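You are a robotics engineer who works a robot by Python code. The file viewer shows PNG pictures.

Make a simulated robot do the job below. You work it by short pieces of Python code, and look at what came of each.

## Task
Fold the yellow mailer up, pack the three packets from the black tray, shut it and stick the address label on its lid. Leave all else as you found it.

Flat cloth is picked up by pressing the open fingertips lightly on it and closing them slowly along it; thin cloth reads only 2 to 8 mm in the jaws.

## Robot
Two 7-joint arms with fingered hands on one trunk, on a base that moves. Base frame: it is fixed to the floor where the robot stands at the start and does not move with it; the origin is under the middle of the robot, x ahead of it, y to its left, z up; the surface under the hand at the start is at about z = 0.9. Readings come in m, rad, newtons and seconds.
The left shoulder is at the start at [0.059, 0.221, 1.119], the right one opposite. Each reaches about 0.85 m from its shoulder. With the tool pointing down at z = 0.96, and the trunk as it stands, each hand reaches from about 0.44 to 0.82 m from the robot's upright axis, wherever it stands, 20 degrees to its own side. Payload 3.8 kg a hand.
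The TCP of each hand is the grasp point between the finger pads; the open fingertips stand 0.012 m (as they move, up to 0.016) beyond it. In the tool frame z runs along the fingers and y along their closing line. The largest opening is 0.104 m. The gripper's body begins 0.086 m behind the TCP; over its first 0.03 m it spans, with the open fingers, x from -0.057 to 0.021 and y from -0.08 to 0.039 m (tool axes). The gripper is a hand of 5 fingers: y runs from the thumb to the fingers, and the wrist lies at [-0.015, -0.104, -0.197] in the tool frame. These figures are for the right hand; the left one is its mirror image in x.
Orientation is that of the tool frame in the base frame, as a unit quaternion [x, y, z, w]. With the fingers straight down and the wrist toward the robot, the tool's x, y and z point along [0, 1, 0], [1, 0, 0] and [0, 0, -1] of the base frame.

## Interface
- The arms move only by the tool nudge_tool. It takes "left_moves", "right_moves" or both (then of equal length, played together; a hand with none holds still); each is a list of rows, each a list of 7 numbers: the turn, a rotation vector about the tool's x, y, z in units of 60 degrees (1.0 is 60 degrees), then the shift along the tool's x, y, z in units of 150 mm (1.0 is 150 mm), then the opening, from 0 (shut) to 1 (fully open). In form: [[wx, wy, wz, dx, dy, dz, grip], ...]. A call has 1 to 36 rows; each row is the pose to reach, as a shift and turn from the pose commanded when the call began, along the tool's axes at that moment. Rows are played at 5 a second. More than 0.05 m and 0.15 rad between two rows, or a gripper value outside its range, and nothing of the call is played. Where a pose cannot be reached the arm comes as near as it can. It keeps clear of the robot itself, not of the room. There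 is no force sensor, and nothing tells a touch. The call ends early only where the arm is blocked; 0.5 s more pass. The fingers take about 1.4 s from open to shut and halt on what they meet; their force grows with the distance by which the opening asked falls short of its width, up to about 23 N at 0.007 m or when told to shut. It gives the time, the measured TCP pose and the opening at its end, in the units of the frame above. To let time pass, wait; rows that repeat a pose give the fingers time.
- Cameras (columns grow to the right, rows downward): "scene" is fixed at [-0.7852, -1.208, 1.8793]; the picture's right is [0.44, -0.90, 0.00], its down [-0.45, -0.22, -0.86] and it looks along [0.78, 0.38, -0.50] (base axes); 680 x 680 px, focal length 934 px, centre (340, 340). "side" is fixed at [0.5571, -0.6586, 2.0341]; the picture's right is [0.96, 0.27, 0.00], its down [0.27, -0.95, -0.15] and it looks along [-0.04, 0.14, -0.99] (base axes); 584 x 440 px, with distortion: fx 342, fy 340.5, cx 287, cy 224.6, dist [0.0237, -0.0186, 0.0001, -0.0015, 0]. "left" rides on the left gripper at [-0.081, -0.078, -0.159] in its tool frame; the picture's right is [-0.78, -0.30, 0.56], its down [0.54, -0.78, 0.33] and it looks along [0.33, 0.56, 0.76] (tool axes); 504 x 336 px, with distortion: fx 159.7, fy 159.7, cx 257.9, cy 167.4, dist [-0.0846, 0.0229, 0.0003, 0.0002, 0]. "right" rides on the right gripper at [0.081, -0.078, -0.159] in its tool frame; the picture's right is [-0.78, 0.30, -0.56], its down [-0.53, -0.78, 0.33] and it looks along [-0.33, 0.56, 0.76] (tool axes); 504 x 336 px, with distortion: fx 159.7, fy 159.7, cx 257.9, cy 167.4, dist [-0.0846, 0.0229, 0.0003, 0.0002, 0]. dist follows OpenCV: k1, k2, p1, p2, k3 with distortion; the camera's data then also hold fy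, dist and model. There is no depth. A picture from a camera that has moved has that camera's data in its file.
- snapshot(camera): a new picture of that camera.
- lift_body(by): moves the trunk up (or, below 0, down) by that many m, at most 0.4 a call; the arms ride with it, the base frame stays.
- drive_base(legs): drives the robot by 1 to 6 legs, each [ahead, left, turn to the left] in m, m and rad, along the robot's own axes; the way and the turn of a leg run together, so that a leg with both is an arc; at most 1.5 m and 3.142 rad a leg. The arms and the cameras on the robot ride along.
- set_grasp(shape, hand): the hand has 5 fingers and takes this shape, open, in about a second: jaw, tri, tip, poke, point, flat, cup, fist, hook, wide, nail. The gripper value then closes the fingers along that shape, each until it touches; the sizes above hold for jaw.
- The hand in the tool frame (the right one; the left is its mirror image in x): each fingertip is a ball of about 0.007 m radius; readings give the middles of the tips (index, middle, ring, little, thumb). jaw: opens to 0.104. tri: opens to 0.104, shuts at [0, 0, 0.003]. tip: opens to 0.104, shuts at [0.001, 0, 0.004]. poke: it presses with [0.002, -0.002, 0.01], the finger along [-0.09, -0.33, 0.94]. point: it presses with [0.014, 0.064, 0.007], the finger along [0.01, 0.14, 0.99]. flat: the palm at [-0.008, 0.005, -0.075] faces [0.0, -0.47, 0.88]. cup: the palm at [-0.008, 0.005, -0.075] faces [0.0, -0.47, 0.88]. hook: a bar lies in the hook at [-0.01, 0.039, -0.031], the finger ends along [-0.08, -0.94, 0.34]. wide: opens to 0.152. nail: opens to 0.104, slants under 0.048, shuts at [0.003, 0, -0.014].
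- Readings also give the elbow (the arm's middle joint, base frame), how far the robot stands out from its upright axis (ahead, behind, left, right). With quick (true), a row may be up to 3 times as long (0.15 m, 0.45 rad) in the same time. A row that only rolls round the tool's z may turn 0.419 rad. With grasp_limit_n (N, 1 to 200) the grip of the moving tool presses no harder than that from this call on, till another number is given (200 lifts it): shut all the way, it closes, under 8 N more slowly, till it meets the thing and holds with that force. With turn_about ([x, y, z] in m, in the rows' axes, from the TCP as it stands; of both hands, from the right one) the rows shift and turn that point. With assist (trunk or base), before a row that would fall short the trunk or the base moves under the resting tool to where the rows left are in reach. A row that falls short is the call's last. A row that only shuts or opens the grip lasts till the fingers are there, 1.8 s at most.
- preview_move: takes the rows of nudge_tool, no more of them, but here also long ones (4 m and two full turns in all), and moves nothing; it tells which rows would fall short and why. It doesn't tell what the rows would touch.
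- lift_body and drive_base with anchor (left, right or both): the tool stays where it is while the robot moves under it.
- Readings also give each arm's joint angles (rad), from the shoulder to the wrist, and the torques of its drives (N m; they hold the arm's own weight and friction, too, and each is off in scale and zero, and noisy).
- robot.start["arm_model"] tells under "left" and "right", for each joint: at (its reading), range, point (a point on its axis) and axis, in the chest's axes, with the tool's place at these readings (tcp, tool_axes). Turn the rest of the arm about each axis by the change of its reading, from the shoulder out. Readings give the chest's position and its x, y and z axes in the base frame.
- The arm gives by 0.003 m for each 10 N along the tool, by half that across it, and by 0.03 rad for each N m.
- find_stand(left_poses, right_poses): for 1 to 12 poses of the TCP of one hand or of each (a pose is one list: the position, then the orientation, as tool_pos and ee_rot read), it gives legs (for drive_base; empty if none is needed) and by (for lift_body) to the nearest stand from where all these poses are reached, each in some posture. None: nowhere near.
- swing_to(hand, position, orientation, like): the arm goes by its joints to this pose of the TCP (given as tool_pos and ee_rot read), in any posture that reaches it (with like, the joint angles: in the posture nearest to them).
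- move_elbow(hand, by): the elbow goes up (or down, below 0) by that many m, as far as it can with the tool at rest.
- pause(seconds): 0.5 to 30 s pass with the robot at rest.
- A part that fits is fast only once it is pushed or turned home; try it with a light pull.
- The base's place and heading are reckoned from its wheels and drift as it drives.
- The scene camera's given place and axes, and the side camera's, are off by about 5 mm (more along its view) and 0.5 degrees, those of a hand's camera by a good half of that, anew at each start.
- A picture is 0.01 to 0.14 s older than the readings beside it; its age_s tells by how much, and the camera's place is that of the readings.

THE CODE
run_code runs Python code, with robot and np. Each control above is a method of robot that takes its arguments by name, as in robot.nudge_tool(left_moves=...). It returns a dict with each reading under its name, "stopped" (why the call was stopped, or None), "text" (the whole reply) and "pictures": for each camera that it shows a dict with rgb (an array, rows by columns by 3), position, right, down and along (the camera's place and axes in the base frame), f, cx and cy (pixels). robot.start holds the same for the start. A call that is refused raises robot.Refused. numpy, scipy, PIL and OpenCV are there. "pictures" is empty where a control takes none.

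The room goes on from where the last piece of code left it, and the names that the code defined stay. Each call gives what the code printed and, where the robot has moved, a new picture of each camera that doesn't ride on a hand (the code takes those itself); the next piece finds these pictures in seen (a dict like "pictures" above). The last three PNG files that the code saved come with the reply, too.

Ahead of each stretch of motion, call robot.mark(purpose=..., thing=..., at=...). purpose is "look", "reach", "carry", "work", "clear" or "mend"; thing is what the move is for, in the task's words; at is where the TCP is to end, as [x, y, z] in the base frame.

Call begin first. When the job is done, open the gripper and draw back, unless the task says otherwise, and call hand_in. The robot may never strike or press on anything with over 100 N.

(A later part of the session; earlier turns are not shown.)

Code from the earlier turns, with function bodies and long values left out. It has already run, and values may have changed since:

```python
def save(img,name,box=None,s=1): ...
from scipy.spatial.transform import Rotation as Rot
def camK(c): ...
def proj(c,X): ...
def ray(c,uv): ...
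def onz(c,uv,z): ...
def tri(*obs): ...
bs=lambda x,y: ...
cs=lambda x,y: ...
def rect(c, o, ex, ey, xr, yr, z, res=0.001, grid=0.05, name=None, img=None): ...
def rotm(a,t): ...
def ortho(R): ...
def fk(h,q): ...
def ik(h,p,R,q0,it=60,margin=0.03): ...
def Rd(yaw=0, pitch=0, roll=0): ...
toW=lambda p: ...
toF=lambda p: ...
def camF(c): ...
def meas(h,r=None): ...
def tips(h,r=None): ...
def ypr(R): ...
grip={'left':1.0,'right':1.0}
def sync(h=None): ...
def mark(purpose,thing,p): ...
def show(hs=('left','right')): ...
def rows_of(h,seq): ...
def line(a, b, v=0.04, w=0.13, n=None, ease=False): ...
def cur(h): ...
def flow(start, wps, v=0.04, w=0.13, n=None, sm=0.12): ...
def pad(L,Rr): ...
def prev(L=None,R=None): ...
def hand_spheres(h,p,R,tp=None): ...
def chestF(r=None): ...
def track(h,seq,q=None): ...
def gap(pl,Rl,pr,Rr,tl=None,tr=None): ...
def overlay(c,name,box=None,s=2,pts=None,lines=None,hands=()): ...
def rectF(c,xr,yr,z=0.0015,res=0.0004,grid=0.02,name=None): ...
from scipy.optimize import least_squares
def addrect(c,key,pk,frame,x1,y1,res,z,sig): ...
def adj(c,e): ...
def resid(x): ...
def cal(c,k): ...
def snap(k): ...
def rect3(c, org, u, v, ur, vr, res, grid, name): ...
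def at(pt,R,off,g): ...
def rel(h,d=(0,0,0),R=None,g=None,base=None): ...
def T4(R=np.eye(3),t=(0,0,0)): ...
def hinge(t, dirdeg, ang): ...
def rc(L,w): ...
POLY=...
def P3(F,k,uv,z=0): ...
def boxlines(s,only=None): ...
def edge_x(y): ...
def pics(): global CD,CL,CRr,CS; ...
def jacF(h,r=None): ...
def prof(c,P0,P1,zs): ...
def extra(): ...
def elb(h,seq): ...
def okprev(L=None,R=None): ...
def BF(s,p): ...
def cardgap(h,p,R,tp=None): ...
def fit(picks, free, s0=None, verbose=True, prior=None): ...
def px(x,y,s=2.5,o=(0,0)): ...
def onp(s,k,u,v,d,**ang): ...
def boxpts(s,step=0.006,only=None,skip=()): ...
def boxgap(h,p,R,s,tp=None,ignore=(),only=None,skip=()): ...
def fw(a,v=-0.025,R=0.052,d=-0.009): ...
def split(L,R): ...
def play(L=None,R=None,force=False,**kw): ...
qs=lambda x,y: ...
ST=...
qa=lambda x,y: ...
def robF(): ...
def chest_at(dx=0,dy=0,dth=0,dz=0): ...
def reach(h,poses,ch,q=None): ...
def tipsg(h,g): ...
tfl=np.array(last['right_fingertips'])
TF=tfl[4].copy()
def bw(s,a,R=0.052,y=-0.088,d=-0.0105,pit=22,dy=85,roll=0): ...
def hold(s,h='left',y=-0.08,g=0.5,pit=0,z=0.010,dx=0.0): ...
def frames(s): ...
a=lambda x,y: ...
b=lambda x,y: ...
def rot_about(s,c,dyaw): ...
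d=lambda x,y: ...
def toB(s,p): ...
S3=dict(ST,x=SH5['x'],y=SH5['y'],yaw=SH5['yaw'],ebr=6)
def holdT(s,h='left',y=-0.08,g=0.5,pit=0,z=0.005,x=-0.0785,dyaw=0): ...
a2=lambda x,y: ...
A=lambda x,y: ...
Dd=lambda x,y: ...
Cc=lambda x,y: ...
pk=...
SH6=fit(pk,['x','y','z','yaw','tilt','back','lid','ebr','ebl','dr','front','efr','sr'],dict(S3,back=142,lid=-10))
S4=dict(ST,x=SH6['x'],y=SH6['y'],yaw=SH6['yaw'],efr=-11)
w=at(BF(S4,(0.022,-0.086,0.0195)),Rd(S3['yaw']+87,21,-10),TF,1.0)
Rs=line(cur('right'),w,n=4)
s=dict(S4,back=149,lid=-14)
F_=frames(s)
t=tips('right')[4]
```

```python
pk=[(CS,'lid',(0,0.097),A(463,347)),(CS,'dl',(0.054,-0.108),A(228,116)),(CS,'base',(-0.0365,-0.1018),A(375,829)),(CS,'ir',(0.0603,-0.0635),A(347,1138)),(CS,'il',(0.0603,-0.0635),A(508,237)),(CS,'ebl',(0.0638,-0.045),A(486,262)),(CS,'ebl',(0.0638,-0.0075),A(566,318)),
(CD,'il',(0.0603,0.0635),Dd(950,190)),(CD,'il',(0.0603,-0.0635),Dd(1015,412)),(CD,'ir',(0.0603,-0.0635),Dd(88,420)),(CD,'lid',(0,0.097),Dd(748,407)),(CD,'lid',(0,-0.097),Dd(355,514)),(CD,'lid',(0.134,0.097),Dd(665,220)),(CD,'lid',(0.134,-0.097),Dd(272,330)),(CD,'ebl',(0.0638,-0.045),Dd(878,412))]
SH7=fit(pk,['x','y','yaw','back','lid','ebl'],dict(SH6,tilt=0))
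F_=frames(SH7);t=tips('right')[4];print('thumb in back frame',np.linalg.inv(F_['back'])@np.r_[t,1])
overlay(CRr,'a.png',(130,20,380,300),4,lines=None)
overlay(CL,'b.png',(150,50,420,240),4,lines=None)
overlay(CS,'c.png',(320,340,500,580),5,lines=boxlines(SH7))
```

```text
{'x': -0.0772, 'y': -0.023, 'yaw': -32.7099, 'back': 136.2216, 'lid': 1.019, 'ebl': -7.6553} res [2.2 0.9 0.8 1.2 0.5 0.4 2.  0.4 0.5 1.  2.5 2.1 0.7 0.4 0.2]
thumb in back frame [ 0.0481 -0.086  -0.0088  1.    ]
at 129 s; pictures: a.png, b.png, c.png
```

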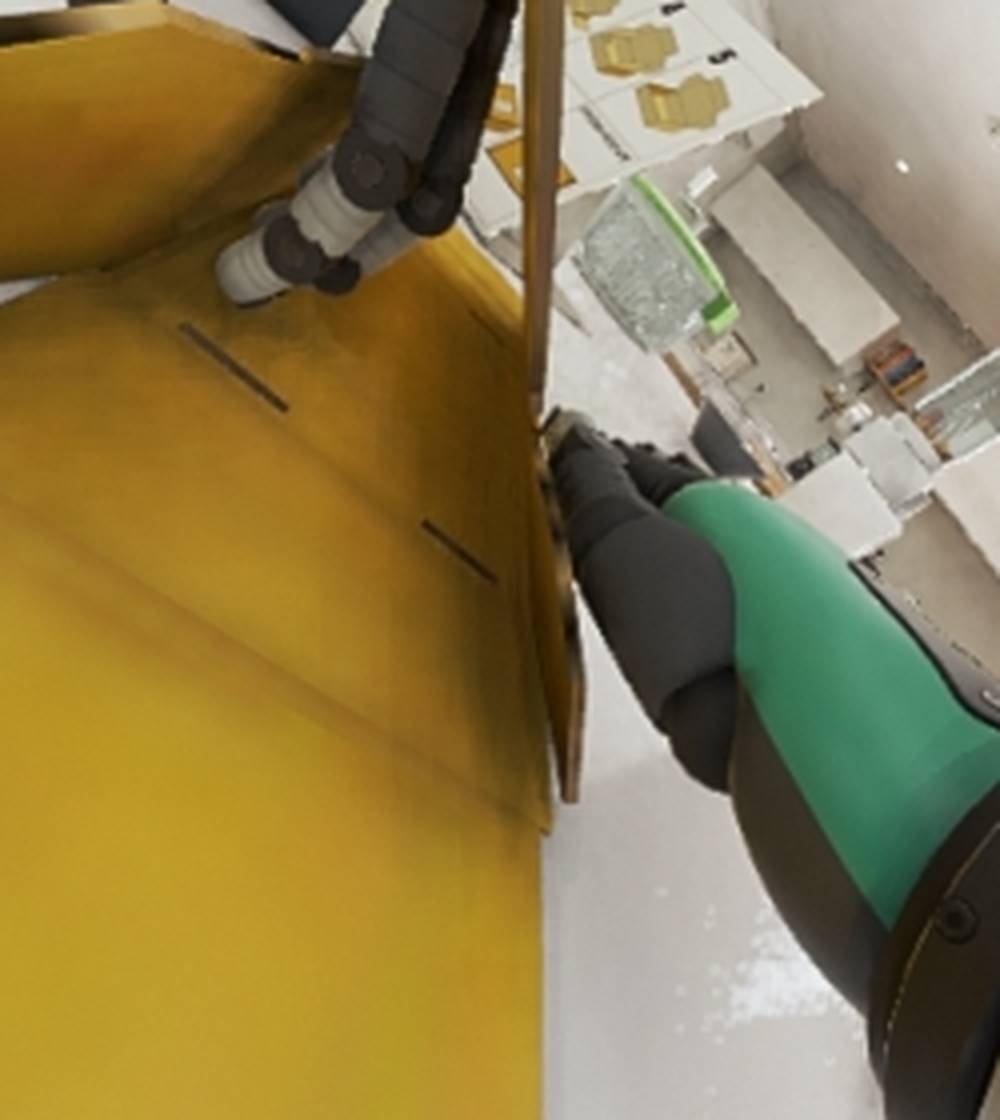

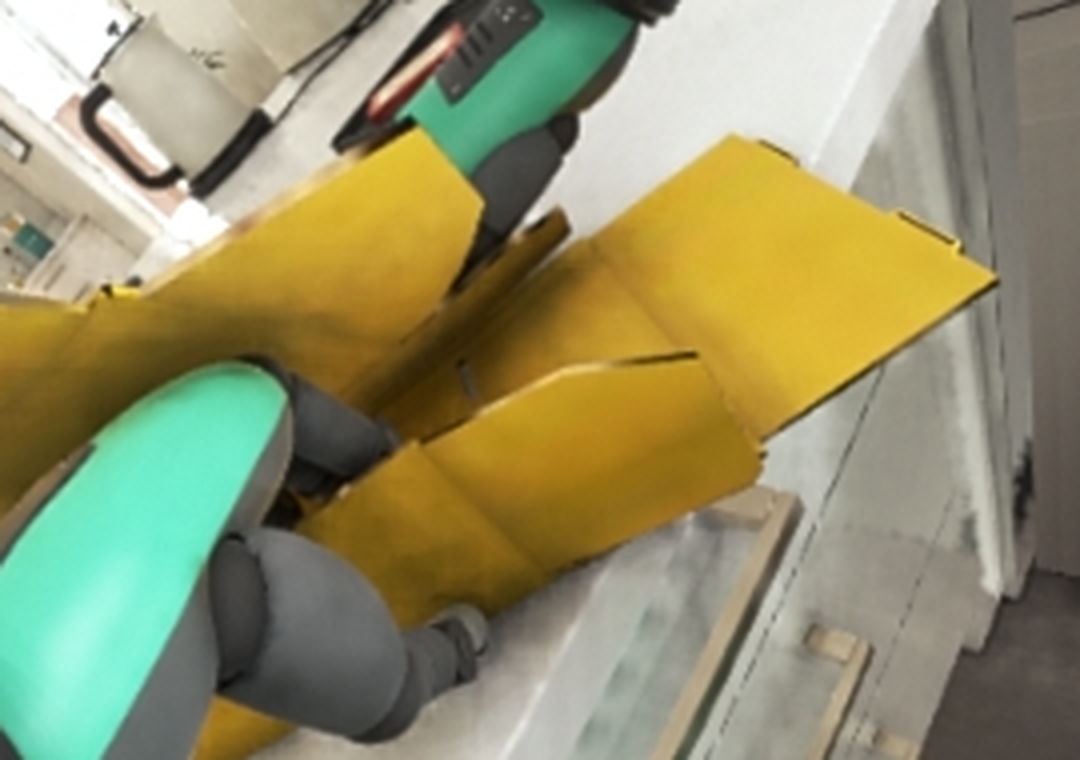

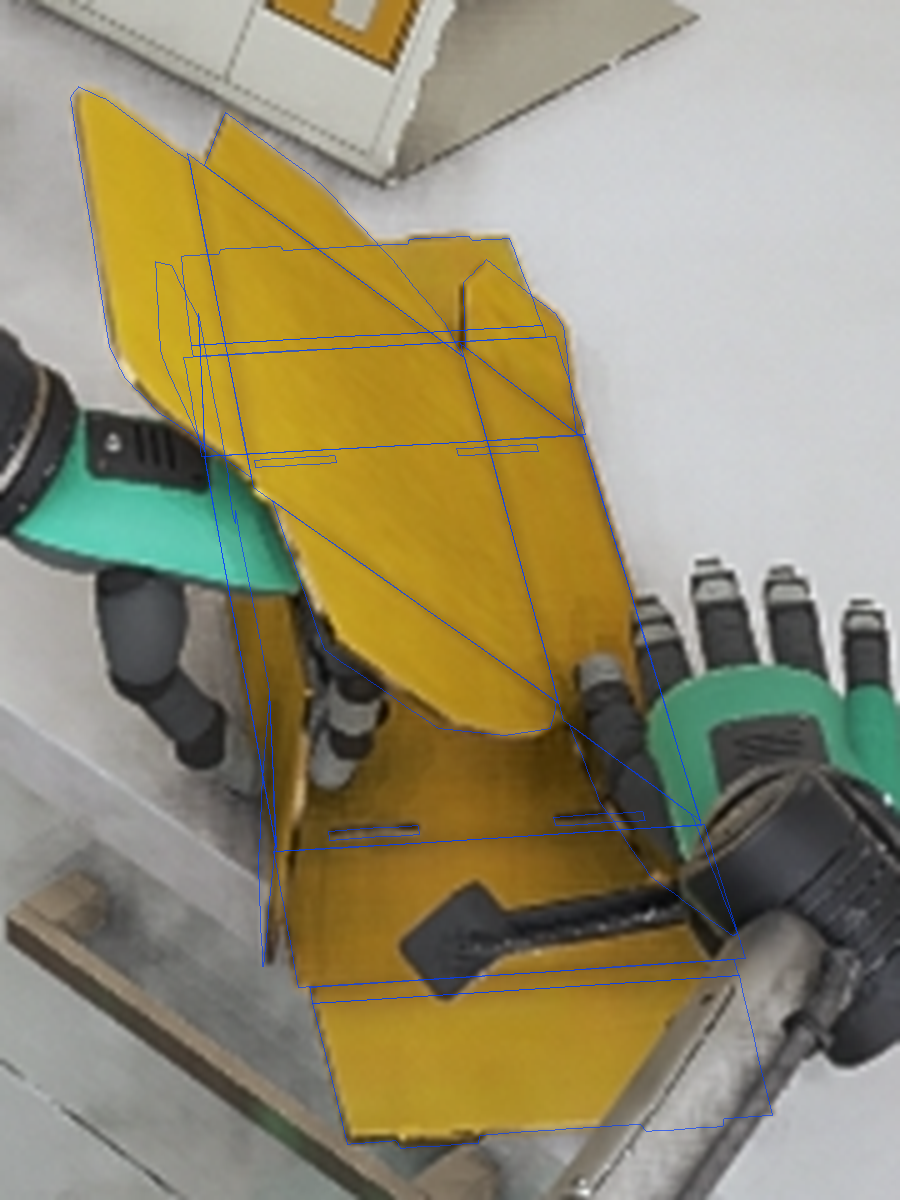

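```python
S4=dict(ST,x=SH7['x'],y=SH7['y'],yaw=SH7['yaw'],efr=-11,ebr=-4,ebl=-5,back=73,front=85)
Rs=[bw(S4,a_,R=0.05,d=-0.011,pit=21,dy=86,roll=r_) for a_,r_ in((143,-6),(128,-2),(110,0),(92,0),(76,0))]
r2=bw(S4,60,R=0.06,y=-0.11,d=-0.012,pit=20,dy=83)
r3=at(BF(S4,(0.135,-0.215,0.115)),Rd(S4['yaw']+66,8,5),TF,1.0)
Rs+=flow(Rs[-1],[r2,r3],v=0.035)
def holdF(s,h='left',x=0.0,y=0.02,z=0.0,g=0.8,dyaw=-22,pit=-2):
    t=tipsg(h,g);R=Rd(s['yaw']+dyaw,pit,0)
    return (BF(s,(x,y,z))-R@t[1],R,g)
l1=holdT(S4,y=-0.066,g=0.3,pit=9,z=0.022,x=-0.088)
l2=holdF(S4,x=0.0,y=0.034,z=0.028)
l3=holdF(S4,x=0.0,y=0.036,z=-0.001)
Ls=[cur('left')]*5+flow(cur('left'),[l1,l2,l3],v=0.028)
Ls,Rs=pad(Ls,Rs)
for l,r in zip(Ls[4:],Rs[4:]):
    print(boxgap('left',l[0],l[1],S4,tipsg('left',l[2]),skip=('base',)),boxgap('right',r[0],r[1],S4,tfl),gap(l[0],l[1],r[0],r[1]))
print(elb('right',Rs),elb('left',Ls),r3[0],okprev(Ls,Rs))
```

```text
(-0.0031, 40, 'front') (-0.0012, 40, 'back') (0.1173, (19, 40))
(0.0005, 40, 'front') (0.0058, 40, 'back') (0.1271, (19, 40))
(0.0076, 40, 'front') (0.0141, 40, 'ebr') (0.147, (13, 40))
(0.0106, 40, 'front') (0.0205, 40, 'ebr') (0.1662, (12, 40))
(0.0124, 40, 'front') (0.0281, 40, 'dr') (0.1926, (12, 40))
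(0.0134, 40, 'front') (0.0376, 40, 'dr') (0.2258, (12, 40))
(0.0142, 40, 'front') (0.0539, 40, 'dr') (0.2574, (12, 16))
(0.0086, 36, 'front') (0.0619, 40, 'dr') (0.2723, (11, 16))
(0.0034, 35, 'front') (0.0619, 40, 'dr') (0.2735, (11, 16))
('ikerr 0.0001', 'elbow', array([-0.489, -0.4  ,  0.165]), 'q4', np.float64(1.0), np.float64(1.43), 'q6', np.float64(-0.93)) ('ikerr 0.0001', 'elbow', array([-0.466,  0.309,  0.126]), 'q4', np.float64(1.32), np.float64(1.81), 'q6', np.float64(-1.12)) [-0.0953 -0.336   0.0596] True
at 129 s; pictures: scene, side
```

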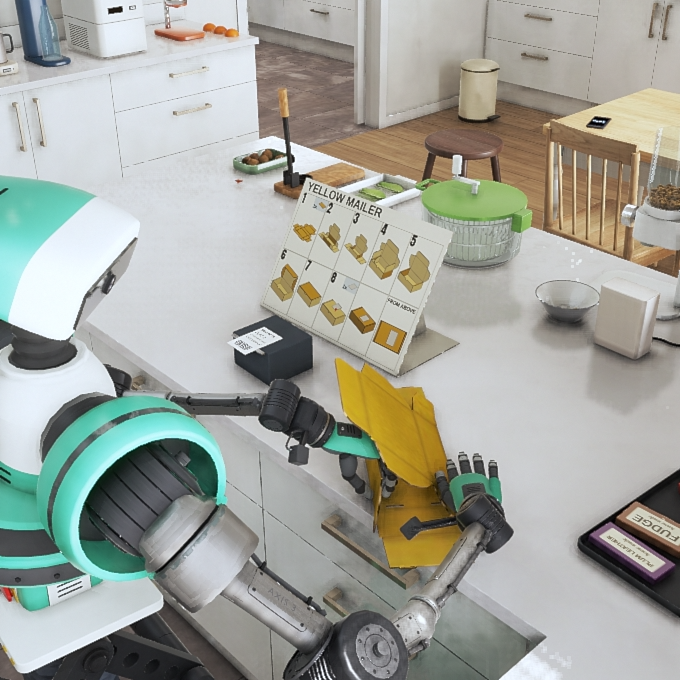

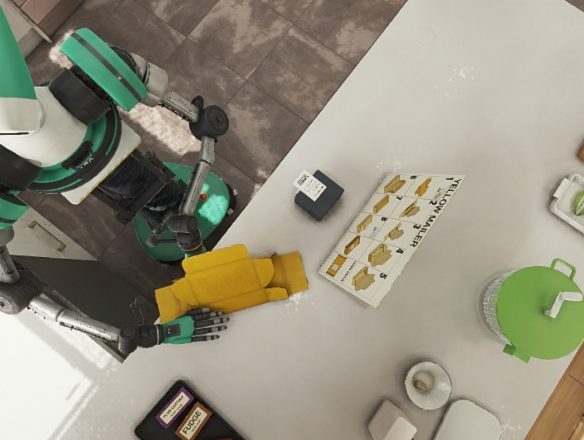

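```python
R1=Rs[:5]+[bw(S4,62,R=0.056,y=-0.098,d=-0.012,pit=20,dy=84)]
mark('clear','yellow mailer back wall',R1[-1][0])
play(None,R1)
show()
pics()
overlay(CS,'a.png',(320,300,560,580),4,lines=boxlines(S4))
overlay(CD,'b.png',(140,220,340,380),5,lines=boxlines(S4))
overlay(CL,'c.png',None,2,lines=boxlines(S4))
```

```text
left p [-0.1706 -0.058   0.0159] ypr [-33.7  14.6   0. ] w 0.0152 err [-0.3 -0.6  8. ] [-0.34 -0.54 -0.15]
   index [-0.1618 -0.0717  0.0154] thumb [-0.1813 -0.0502  0.0096] q [ 0.65  0.4  -1.    1.83  0.3  -1.    0.55] tau [6.73, 0.67, 1.41, 2.28, 0.35, -0.71, -0.18]
right p [-0.0277 -0.2151 -0.0155] ypr [51.5 20.   0. ] w 0.0 err [-0.7  2.  -0.4] [0.05 0.01 0.25]
   index [ 0.0139 -0.1455  0.0354] thumb [-0.036  -0.1617  0.0482] q [ 0.81  0.58 -0.64  0.99  1.69 -0.89 -1.14] tau [15.85, 4.01, 5.51, 4.57, 0.75, 0.53, 0.11]
t 131.8 stopped None
at 132 s; pictures: scene, side, a.png, b.png, c.png
```

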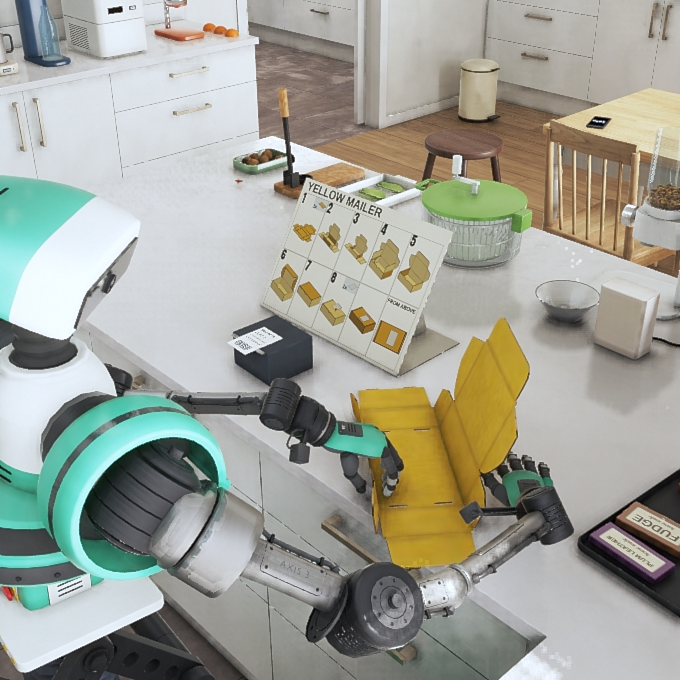

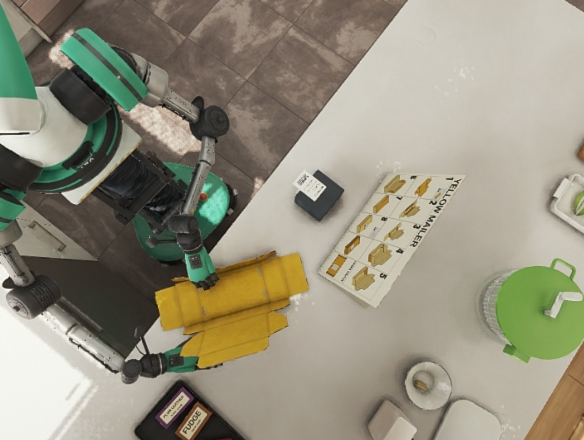

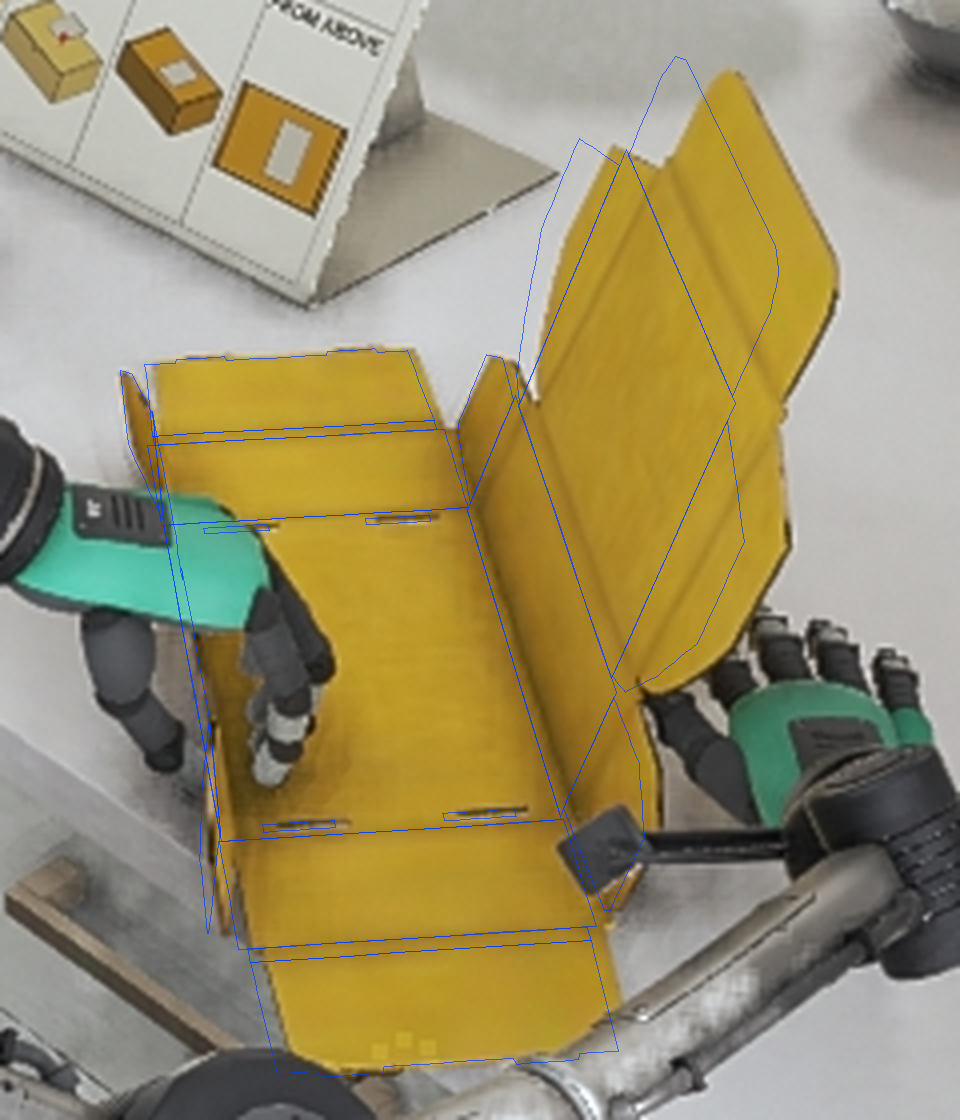

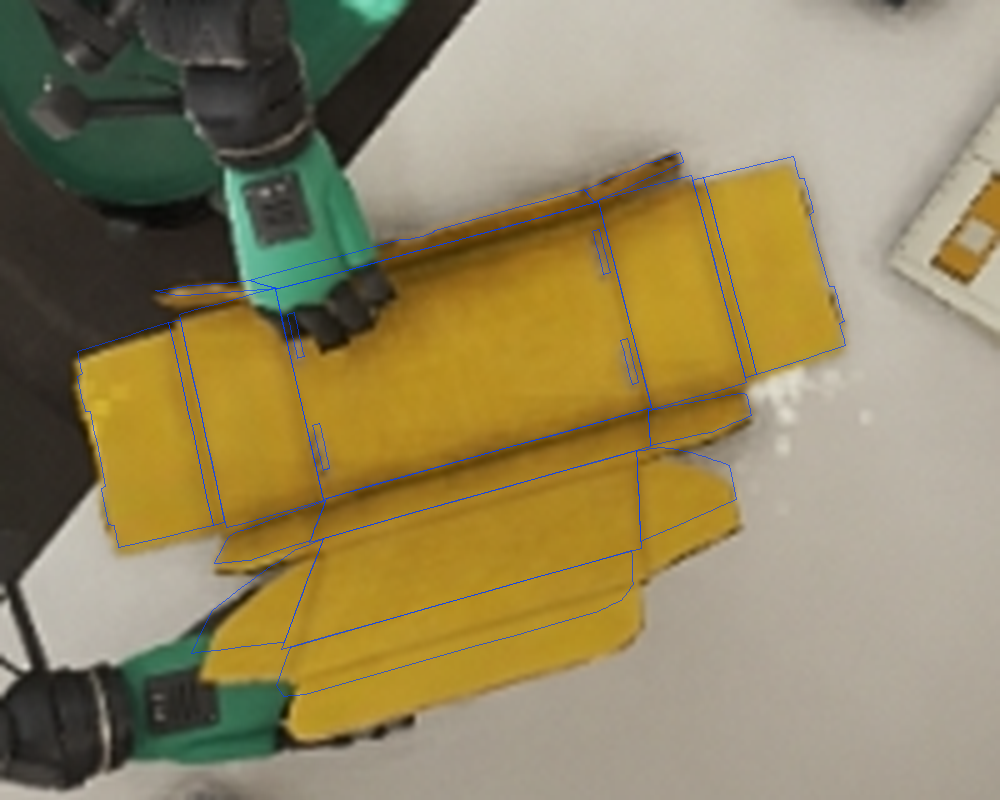

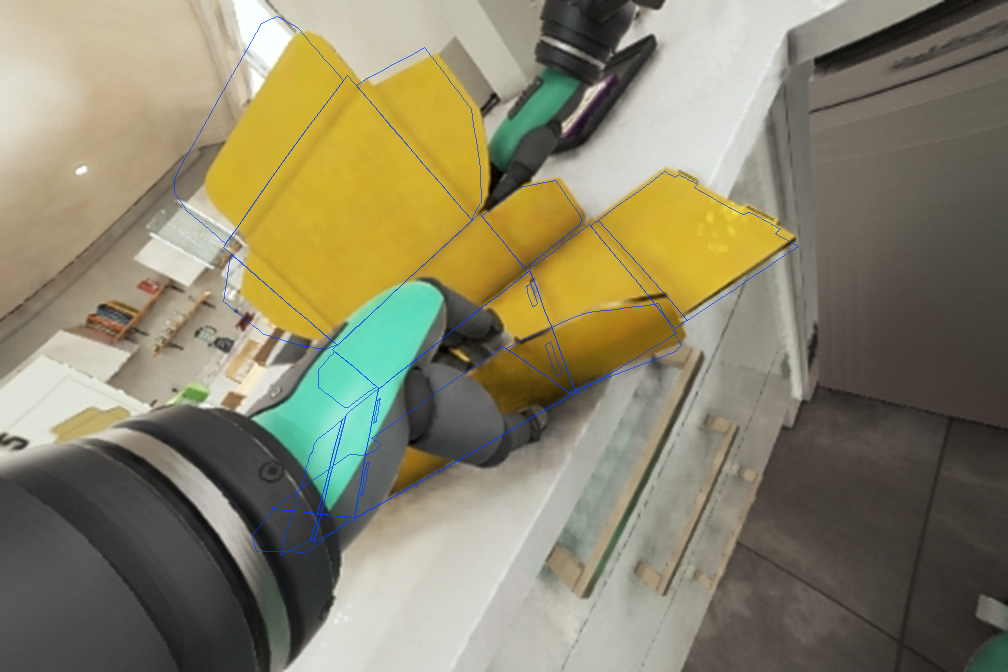

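```python
A=lambda x,y:px(x,y,4,(320,300));Dd=lambda x,y:px(x,y,5,(140,220))
pk=[(CS,'lid',(0,0.097),A(537,403)),(CS,'lid',(0,-0.097),A(638,681)),(CS,'dl',(0.054,-0.108),A(613,146)),(CS,'base',(-0.0365,-0.1018),A(311,823)),(CS,'base',(0.0365,-0.1018),A(491,811)),(CS,'base',(0.0365,0.1018),A(405,518)),(CS,'il',(0.0603,-0.0635),A(414,350)),(CS,'il',(0.0603,0.0635),A(152,363)),(CS,'ebl',(0.0638,-0.045),A(496,355)),(CS,'lid',(0.134,0.097),A(668,160)),(CS,'lid',(0.134,-0.097),A(787,411)),(CS,'efl',(0.0638,0.045),A(124,371)),
(CD,'il',(0.0603,0.0635),Dd(795,163)),(CD,'il',(0.0603,-0.0635),Dd(847,347)),(CD,'ir',(0.0603,-0.0635),Dd(74,360)),(CD,'ir',(0.0603,0.0635),Dd(116,554)),(CD,'ebr',(0.0638,0.045),Dd(214,571)),(CD,'dr',(0.054,0.108),Dd(201,681)),(CD,'dl',(0.054,-0.108),Dd(741,528)),(CD,'efr',(0.0638,-0.045),Dd(155,299)),
(CL,'ir',(0.0603,-0.0635),b(794,238)),(CL,'ir',(0.0603,0.0635),b(665,168)),(CL,'ebr',(0.0638,0.045),b(560,179)),(CL,'dr',(0.054,0.108),b(434,53)),(CL,'efr',(0.0638,-0.045),b(665,294)),(CL,'front',(0.0635,0.1057),b(517,338))]
S5=fit(pk,['x','y','yaw','back','lid','ebr','ebl','dr','dl','front','efr','efl'],dict(S4,back=67))
F_=frames(S5);t=tips('right')[4];print('thumb in back frame',np.linalg.inv(F_['back'])@np.r_[t,1])
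```

```text
{'x': -0.0752, 'y': -0.0271, 'yaw': -32.3072, 'back': 68.4017, 'lid': -0.0268, 'ebr': 0.2165, 'ebl': -2.9174, 'dr': 0.5598, 'dl': 0.8844, 'front': 82.9527, 'efr': -10.7967, 'efl': -8.2857} res [1.9 0.8 0.2 1.7 1.7 1.1 0.7 1.3 0.7 0.1 0.8 0.9 1.  0.9 0.4 0.8 0.2 1.  0.1 0.5 0.4 0.9 2.3 1.  2.1 4.8]
thumb in back frame [ 0.0573 -0.0928 -0.0166  1.    ]
at 132 s; pictures: none, as the robot has not moved
```

```python
ST=dict(S5,lid=0,ebr=0,dr=0,dl=0)
r3=at(BF(ST,(0.135,-0.215,0.112)),Rd(ST['yaw']+62,8,5),TF,1.0)
Rs=flow(cur('right'),[r3],v=0.03,w=0.1)
l1=holdT(ST,y=-0.060,g=0.3,pit=9,z=0.024,x=-0.089)
l2=holdF(ST,x=-0.002,y=0.034,z=0.028)
l3=holdF(ST,x=-0.002,y=0.036,z=-0.001)
Ls=flow(cur('left'),[l1,l2,l3],v=0.028)
Ls,Rs=pad(Ls,Rs)
for l,r in zip(Ls,Rs):
    print(boxgap('left',l[0],l[1],ST,tipsg('left',l[2]),skip=('base',)),boxgap('right',r[0],r[1],ST,tfl))
print(toB(ST,r3[0]))
mark('reach','yellow mailer right ears',r3[0])
play(Ls,Rs)
last=robot.set_grasp(shape='wide',hand='right');grip['right']=1.0
show()
trw=np.array(last['right_fingertips']);print(trw)
pics()
overlay(CS,'a.png',(300,300,600,600),3.5,lines=boxlines(ST))
overlay(CRr,'b.png',None,2,lines=boxlines(ST))
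overlay(CL,'c.png',None,2,lines=boxlines(ST))
```

```text
(0.0037, 40, 'front') (0.0045, 40, 'back')
(0.0091, 40, 'front') (0.0073, 40, 'dr')
(0.0119, 40, 'front') (0.0124, 40, 'dr')
(0.0134, 40, 'front') (0.0218, 40, 'dr')
(0.0146, 40, 'front') (0.0329, 40, 'dr')
(0.0095, 36, 'front') (0.0503, 40, 'dr')
(0.0034, 35, 'front') (0.0586, 40, 'dr')
[ 0.1498 -0.2743  0.0566]
left p [-0.0947  0.0369  0.0137] ypr [-54.5  -0.4   0.7] w 0.0849 err [-0.5 -0.9  8.4] [-0.88 -1.52 -0.24]
   index [-0.0705 -0.0062  0.0094] thumb [-0.1232  0.0783  0.0108] q [ 0.94  0.43 -0.93  1.37  1.07 -1.08 -0.3 ] tau [8.94, -0.23, 2.08, 1.75, -0.18, 0.01, -0.15]
right p [-0.0958 -0.3364  0.0571] ypr [29.7  8.   4.6] w 0.1277 err [-0.7  2.6  0.5] [-0.37 -0.22  0.03]
   index [-0.0292 -0.2937  0.0844] thumb [-0.1666 -0.3627  0.0558] q [ 0.71  1.07 -0.65  1.48  1.53 -0.88 -0.39] tau [12.68, 7.38, 8.03, 2.1, 0.27, 0.77, 0.0]
t 134.5 stopped None
[[ 0.0062  0.082  -0.0156]
 [-0.0111  0.084  -0.0129]
 [-0.0277  0.0844 -0.0172]
 [-0.0463  0.077  -0.0379]
 [ 0.0121 -0.0741 -0.0081]]
at 135 s; pictures: scene, side, a.png, b.png, c.png
```

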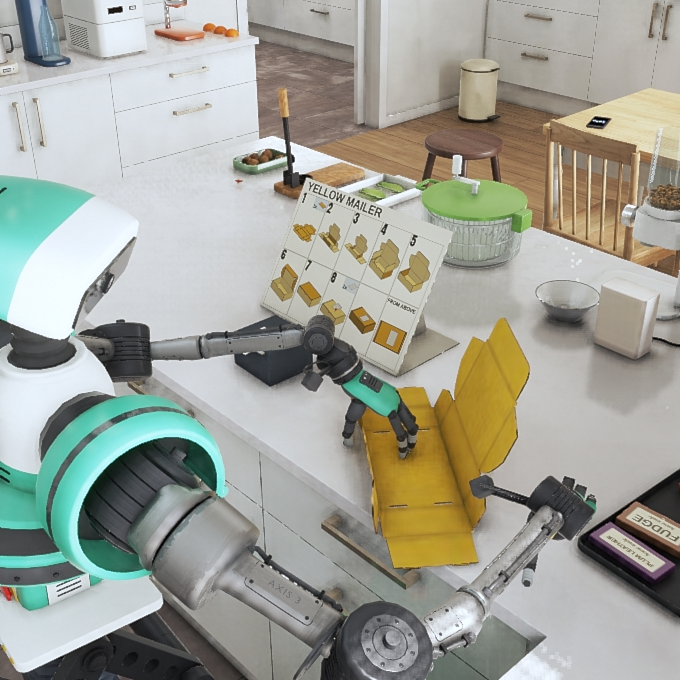

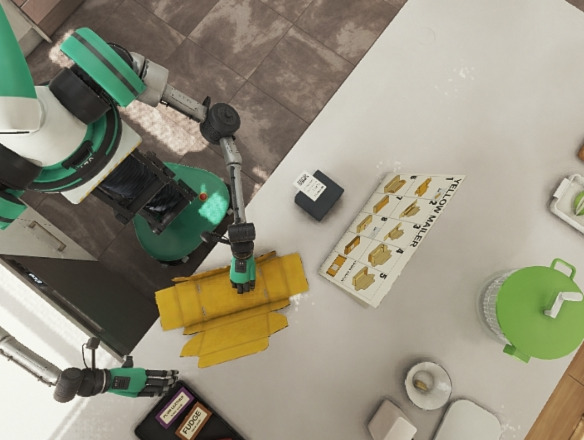

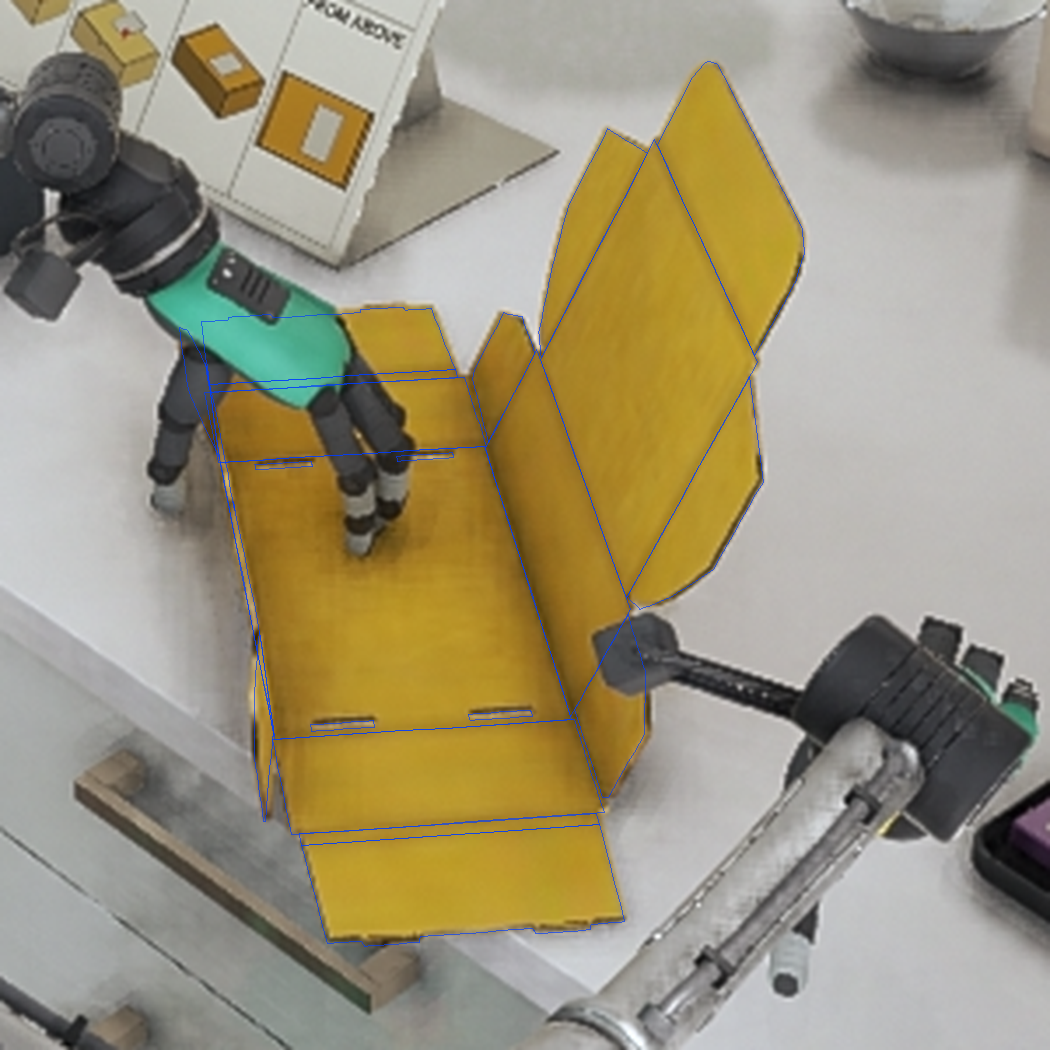

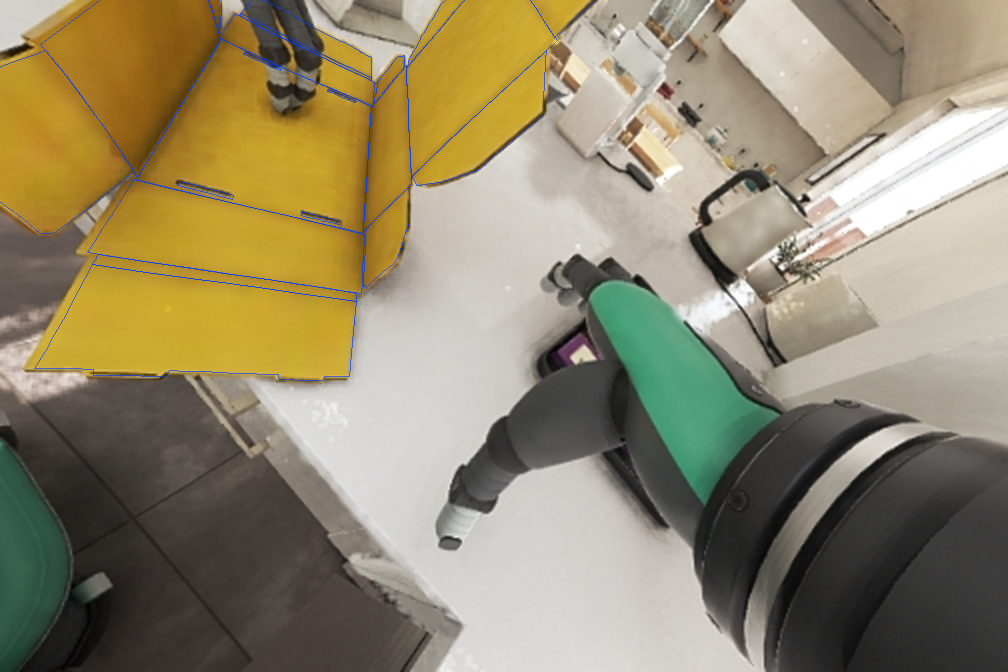

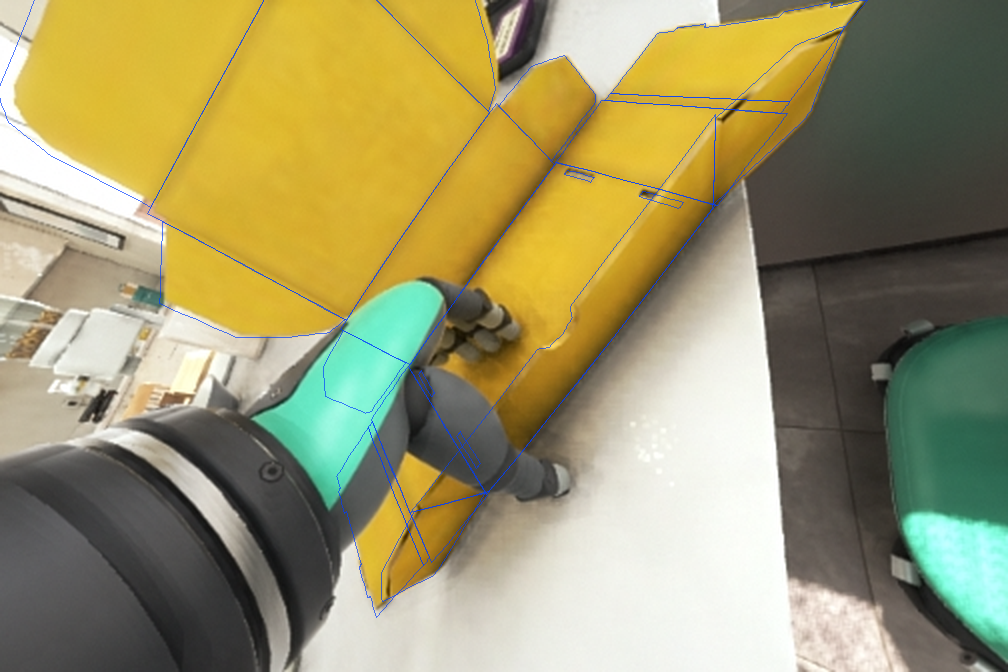

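```python
def tipsw(h,g):
    w=0.152*g;t=np.array(robot.start[h+'_fingertips']);k=max(0,(w-0.09)/0.062)**2
    t[:4,1]=0.007+w/2*0.99;t[4,1]=-0.008-w/2;t[:,2]=np.array([0.004,0.005,0.001,-0.018,0.003])-0.0196*k
    t[3,1]-=0.004
    return t
def two(h,s,Pi,Pt,roll,tf=tipsw,gmax=1.0,y0=0):
    # index at Pi, thumb at Pt (F); if too far apart the index has priority
    def res(v):
        R=Rd(s['yaw']+v[3]*100,v[4]*100,roll);t=tf(h,v[5]*10)
        return np.r_[3*(v[:3]+R@t[0]-Pi),v[:3]+R@t[4]-Pt]
    so=least_squares(res,np.r_[(Pi+Pt)/2,y0/100,0,0.05],bounds=([-9]*5+[0],[9]*5+[gmax/10]))
    v=so.x;return(v[:3],Rd(s['yaw']+v[3]*100,v[4]*100,roll),v[5]*10)
def earplan(s,side,roll=22):
    h={'r':'right','l':'left'}[side];sg=1 if side=='r' else -1;rl=roll*sg
    B=lambda x,y,z:BF(s,(x,y*sg,z))
    def pe(which,phi,u,v,d,wall):
        k='e'+which[0]+side;vs=np.sign(POLY[k][0][1])
        return onp(s,k,u,v*vs,d,**{k:phi,which:wall})
    b0,f0=s['back'],s['front'];eb,ef=s['eb'+side],s['ef'+side];out=[]
    def add(pb,pf,Pi,Pt,db=0,df=0):
        out.append((two(h,s,Pi,Pt,rl),dict(s,back=b0+db,front=f0+df,**{'eb'+side:pb,'ef'+side:pf})))
    Pi=pe('back',eb,0.05,0.034,-0.034,b0);add(eb,ef,Pi,Pi+B(-0.148,-0.075,0.004)-B(0,0,0))
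    Pi=pe('back',eb,0.04,0.034,-0.016,b0);add(eb,ef,Pi,Pi+B(-0.156,-0.058,0.002)-B(0,0,0))
    Pi=pe('back',25,0.042,0.033,-0.009,b0+3);add(25,ef,Pi,B(-0.092,-0.197,0.04),3)
    Pi=pe('back',46,0.045,0.032,-0.009,b0+3);add(46,ef,Pi,B(-0.112,-0.178,0.04),3)
    Pi=pe('back',52,0.045,0.032,-0.009,b0+3);add(52,ef,Pi,pe('front',ef,0.042,0.038,-0.02,f0),3)
    for pb,pf,db,df,ex in((58,18,3,2,0),(68,48,2,3,0),(82,76,1,1,0),(100,100,-2,-2,0),(120,120,-5,-5,0.001),(138,138,-8,-8,0.003),(154,154,-11,-11,0.004)):
        u=np.interp(pb,[58,100],[0.045,0.05])
        add(pb,pf,pe('back',pb,u,0.030,-0.009+ex,b0+db),pe('front',pf,u,0.037,-0.009+ex/2,f0+df),db,df)
    return out
EP=earplan(ST,'r')
pl,Rl=meas('left')
for (p,R,g),s in EP:
    t=tipsw('right',g);tb=[toB(ST,p+R@x).round(3) for x in t]
    print(round(s['ebr']),round(s['efr']),'I',tb[0],'T',tb[4],'ringz',tb[2][2],'ypr',(ypr(R)-[ST['yaw'],0,0]).round(0),'g',round(g,2))
    print('     ',boxgap('right',p,R,s,t,skip=('ebr','efr')),boxgap('right',p,R,s,t,only=('ebr',)),boxgap('right',p,R,s,t,only=('efr',)),gap(pl,Rl,p,R,None,t))
seq=flow(cur('right'),[e[0] for e in EP[:2]])+[e[0] for e in EP[2:]]
print(elb('right',seq),okprev(None,seq))
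```

```text
0 -11 I [ 0.113 -0.156  0.02 ] T [-0.035 -0.231  0.024] ringz 0.01 ypr [24. -2. 22.] g 1.0
      (0.0159, 40, 'ir') (0.0177, 14, 'ebr') (0.071, 40, 'efr') (0.1863, (3, 3))
0 -11 I [ 0.096 -0.146  0.027] T [-0.06  -0.204  0.029] ringz 0.016 ypr [18. -1. 22.] g 1.0
      (0.0205, 40, 'ir') (-0.0005, 14, 'ebr') (0.0351, 40, 'efr') (0.1518, (3, 3))
25 -11 I [ 0.07  -0.148  0.035] T [-0.089 -0.196  0.04 ] ringz 0.025 ypr [14. -2. 22.] g 1.0
      (0.0195, 28, 'rr') (-0.0021, 15, 'ebr') (0.0198, 40, 'efr') (0.135, (3, 3))
46 -11 I [ 0.054 -0.143  0.04 ] T [-0.109 -0.177  0.04 ] ringz 0.029 ypr [ 9. -1. 22.] g 1.0
      (0.0213, 28, 'rr') (-0.0004, 16, 'ebr') (0.016, 40, 'efr') (0.1112, (3, 3))
52 -11 I [ 0.05  -0.14   0.041] T [-0.1   -0.143  0.035] ringz 0.031 ypr [-1.  2. 22.] g 0.9
      (0.0225, 28, 'sr') (-0.0002, 16, 'ebr') (0.0078, 39, 'efr') (0.0827, (3, 3))
58 18 I [ 0.046 -0.137  0.04 ] T [-0.066 -0.151  0.038] ringz 0.03 ypr [ 4.  0. 22.] g 0.65
      (0.0216, 28, 'rr') (-0.0006, 16, 'ebr') (-0.0005, 40, 'efr') (0.1054, (3, 3))
68 48 I [ 0.041 -0.131  0.042] T [-0.043 -0.143  0.04 ] ringz 0.032 ypr [ 4.  1. 22.] g 0.46
      (0.0241, 28, 'sr') (-0.0004, 16, 'ebr') (-0.0004, 40, 'efr') (0.1032, (3, 3))
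82 76 I [ 0.036 -0.121  0.045] T [-0.028 -0.126  0.042] ringz 0.035 ypr [-1.  1. 22.] g 0.32
      (0.027, 28, 'sr') (0.0, 16, 'ebr') (0.0001, 40, 'efr') (0.0884, (3, 3))
100 100 I [ 0.034 -0.106  0.049] T [-0.024 -0.106  0.046] ringz 0.039 ypr [-6.  2. 22.] g 0.28
      (0.0288, 37, 'front') (-0.0005, 16, 'ebr') (-0.0005, 40, 'efr') (0.0715, (3, 3))
120 120 I [ 0.04  -0.088  0.049] T [-0.03  -0.088  0.047] ringz 0.039 ypr [-5.  0. 22.] g 0.36
      (0.0291, 38, 'front') (-0.0015, 16, 'ebr') (-0.0014, 39, 'efr') (0.0659, (3, 3))
138 138 I [ 0.05  -0.073  0.046] T [-0.04  -0.074  0.047] ringz 0.036 ypr [-4. -2. 22.] g 0.5
      (0.027, 38, 'front') (-0.0035, 16, 'ebr') (-0.0019, 40, 'efr') (0.0641, (3, 3))
154 154 I [ 0.062 -0.063  0.041] T [-0.053 -0.064  0.045] ringz 0.03 ypr [-4. -3. 22.] g 0.66
      (0.0158, 28, 'back') (-0.0044, 16, 'ebr') (-0.0024, 40, 'efr') (0.0619, (3, 3))
('ikerr 0.0001', 'elbow', array([-0.476, -0.367,  0.148]), 'q4', np.float64(1.5), np.float64(2.11), 'q6', np.float64(-1.52)) True
at 135 s; pictures: scene, side
```

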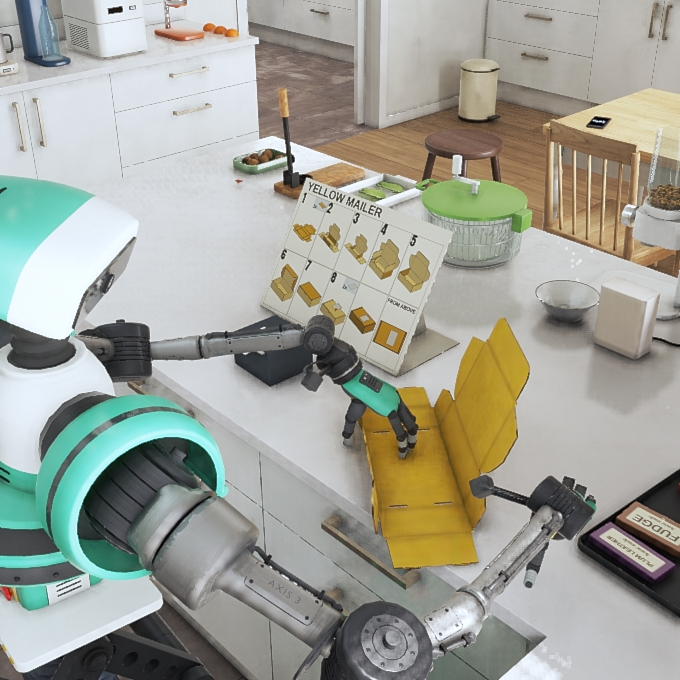

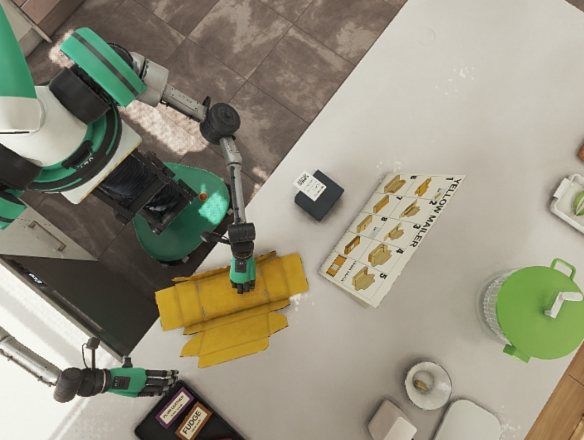

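```python
def earplan(s,side,roll=22,phimax=154):
    h={'r':'right','l':'left'}[side];sg=1 if side=='r' else -1;rl=roll*sg
    B=lambda x,y,z:BF(s,(x,y*sg,z))
    def pe(which,phi,u,v,d,wall):
        k='e'+which[0]+side;vs=np.sign(POLY[k][0][1])
        return onp(s,k,u,v*vs,d,**{k:phi,which:wall})
    b0,f0=s['back'],s['front'];eb,ef=s['eb'+side],s['ef'+side];out=[]
    def add(pb,pf,Pi,Pt,db=0,df=0):
        out.append((two(h,s,Pi,Pt,rl),dict(s,back=b0+db,front=f0+df,**{'eb'+side:pb,'ef'+side:pf})))
    Pi=pe('back',eb,0.056,0.055,-0.034,b0);add(eb,ef,Pi,Pi+B(-0.143,-0.085,0.004)-B(0,0,0))
    Pi=pe('back',eb,0.04,0.040,-0.018,b0);add(eb,ef,Pi,Pi+B(-0.156,-0.058,0.004)-B(0,0,0))
    Pi=pe('back',25,0.042,0.033,-0.009,b0+3);add(25,ef,Pi,B(-0.092,-0.197,0.04),3)
    Pi=pe('back',46,0.045,0.032,-0.009,b0+3);add(46,ef,Pi,B(-0.112,-0.178,0.04),3)
    Pi=pe('back',52,0.045,0.032,-0.009,b0+3);add(52,ef,Pi,pe('front',ef,0.046,0.04,-0.02,f0),3)
    for pb,pf,db,df,ex,uf in((58,18,3,2,0,0.038),(68,48,2,3,0,0.038),(82,76,1,1,0,0.047),(100,100,-2,-2,0,0.05),(120,120,-5,-5,0.001,0.05),(138,138,-8,-8,0.003,0.05),(phimax,phimax,-11,-11,0.004,0.05)):
        u=np.interp(pb,[58,100],[0.045,0.05])
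        add(pb,pf,pe('back',pb,u,0.030,-0.009+ex,b0+db),pe('front',pf,uf,0.037,-0.009+ex/2,f0+df),db,df)
    return out
def paced(start,wps,v=0.03,w=0.12,dg=0.11):
    out=[];a_=start
    for b_ in wps:
        n=int(np.ceil(max(np.linalg.norm(b_[0]-a_[0])/v,Rot.from_matrix(a_[1].T@b_[1]).magnitude()/w,abs(b_[2]-a_[2])/dg,0.5)-0.15))
        out+=line(a_,b_,n=max(n,1));a_=b_
    return out
EP=earplan(ST,'r')
seq=paced(cur('right'),[e[0] for e in EP])
for p,R,g in seq[:9]:print(boxgap('right',p,R,ST,tipsw('right',g)),toB(ST,p).round(3))
print(len(seq),[round(ypr(x[1])[0]-ST['yaw']) for x in seq])
mark('work','yellow mailer right ears',seq[-1][0])
play(None,seq)
show()
print([toB(ST,t).round(4) for t in tips('right')],last['right_fingertips'])
pics()
s=EP[-1][1]
overlay(CS,'a.png',(300,300,600,600),3.5,lines=boxlines(s))
overlay(CRr,'b.png',None,2,lines=boxlines(s))
overlay(CL,'c.png',None,2,lines=boxlines(s))
```

```text
(0.0671, 13, 'dr') [ 0.133 -0.262  0.051]
(0.0578, 13, 'dr') [ 0.116 -0.25   0.046]
(0.0489, 13, 'dr') [ 0.099 -0.238  0.041]
(0.0408, 13, 'dr') [ 0.082 -0.225  0.036]
(0.0355, 12, 'dr') [ 0.065 -0.213  0.031]
(0.0248, 16, 'ebr') [ 0.048 -0.201  0.026]
(0.0145, 15, 'ebr') [ 0.034 -0.186  0.022]
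(0.0034, 15, 'ebr') [ 0.021 -0.171  0.018]
(-0.0013, 22, 'ebr') [-0.01  -0.169  0.022]
25 [57, 51, 45, 40, 34, 28, 22, 17, 14, 9, 5, 0, 0, 0, 0, 0, 0, -1, -2, -6, -5, -5, -4, -4, -4]
left p [-0.0927  0.0384  0.0137] ypr [-54.2  -0.5   0.8] w 0.0826 err [1.5 0.6 8.4] [-0.72 -1.56  0.1 ]
   index [-0.0692 -0.0029  0.0088] thumb [-0.1216  0.0796  0.0109] q [ 0.94  0.43 -0.93  1.36  1.07 -1.08 -0.29] tau [7.76, -1.57, 0.24, 3.15, 0.72, -0.49, -0.1]
right p [-0.1069 -0.0898  0.0488] ypr [-37.5  -2.   22.1] w 0.1283 err [-0.3 -3.1  4.5] [-0.61 -1.02 -1.45]
   index [-0.048  -0.1373  0.0544] thumb [-0.1532 -0.0559  0.0506] q [ 0.72  0.48 -0.84  1.8   0.23 -1.5   1.61] tau [11.55, -4.31, 2.89, 5.42, 0.88, 2.31, -0.26]
t 140.3 stopped None
[array([ 0.0819, -0.0786,  0.0544]), array([ 0.0738, -0.0874,  0.0444]), array([ 0.0724, -0.1017,  0.0411]), array([ 0.0685, -0.1245,  0.054 ]), array([-0.0505, -0.066 ,  0.0506])] [[0.0004, 0.0754, -0.0085], [-0.0122, 0.0684, -0.0026], [-0.0267, 0.0682, -0.0049], [-0.0432, 0.0656, -0.0255], [-0.0005, -0.0574, -0.0001]]
at 140 s; pictures: scene, side, a.png, b.png, c.png
```

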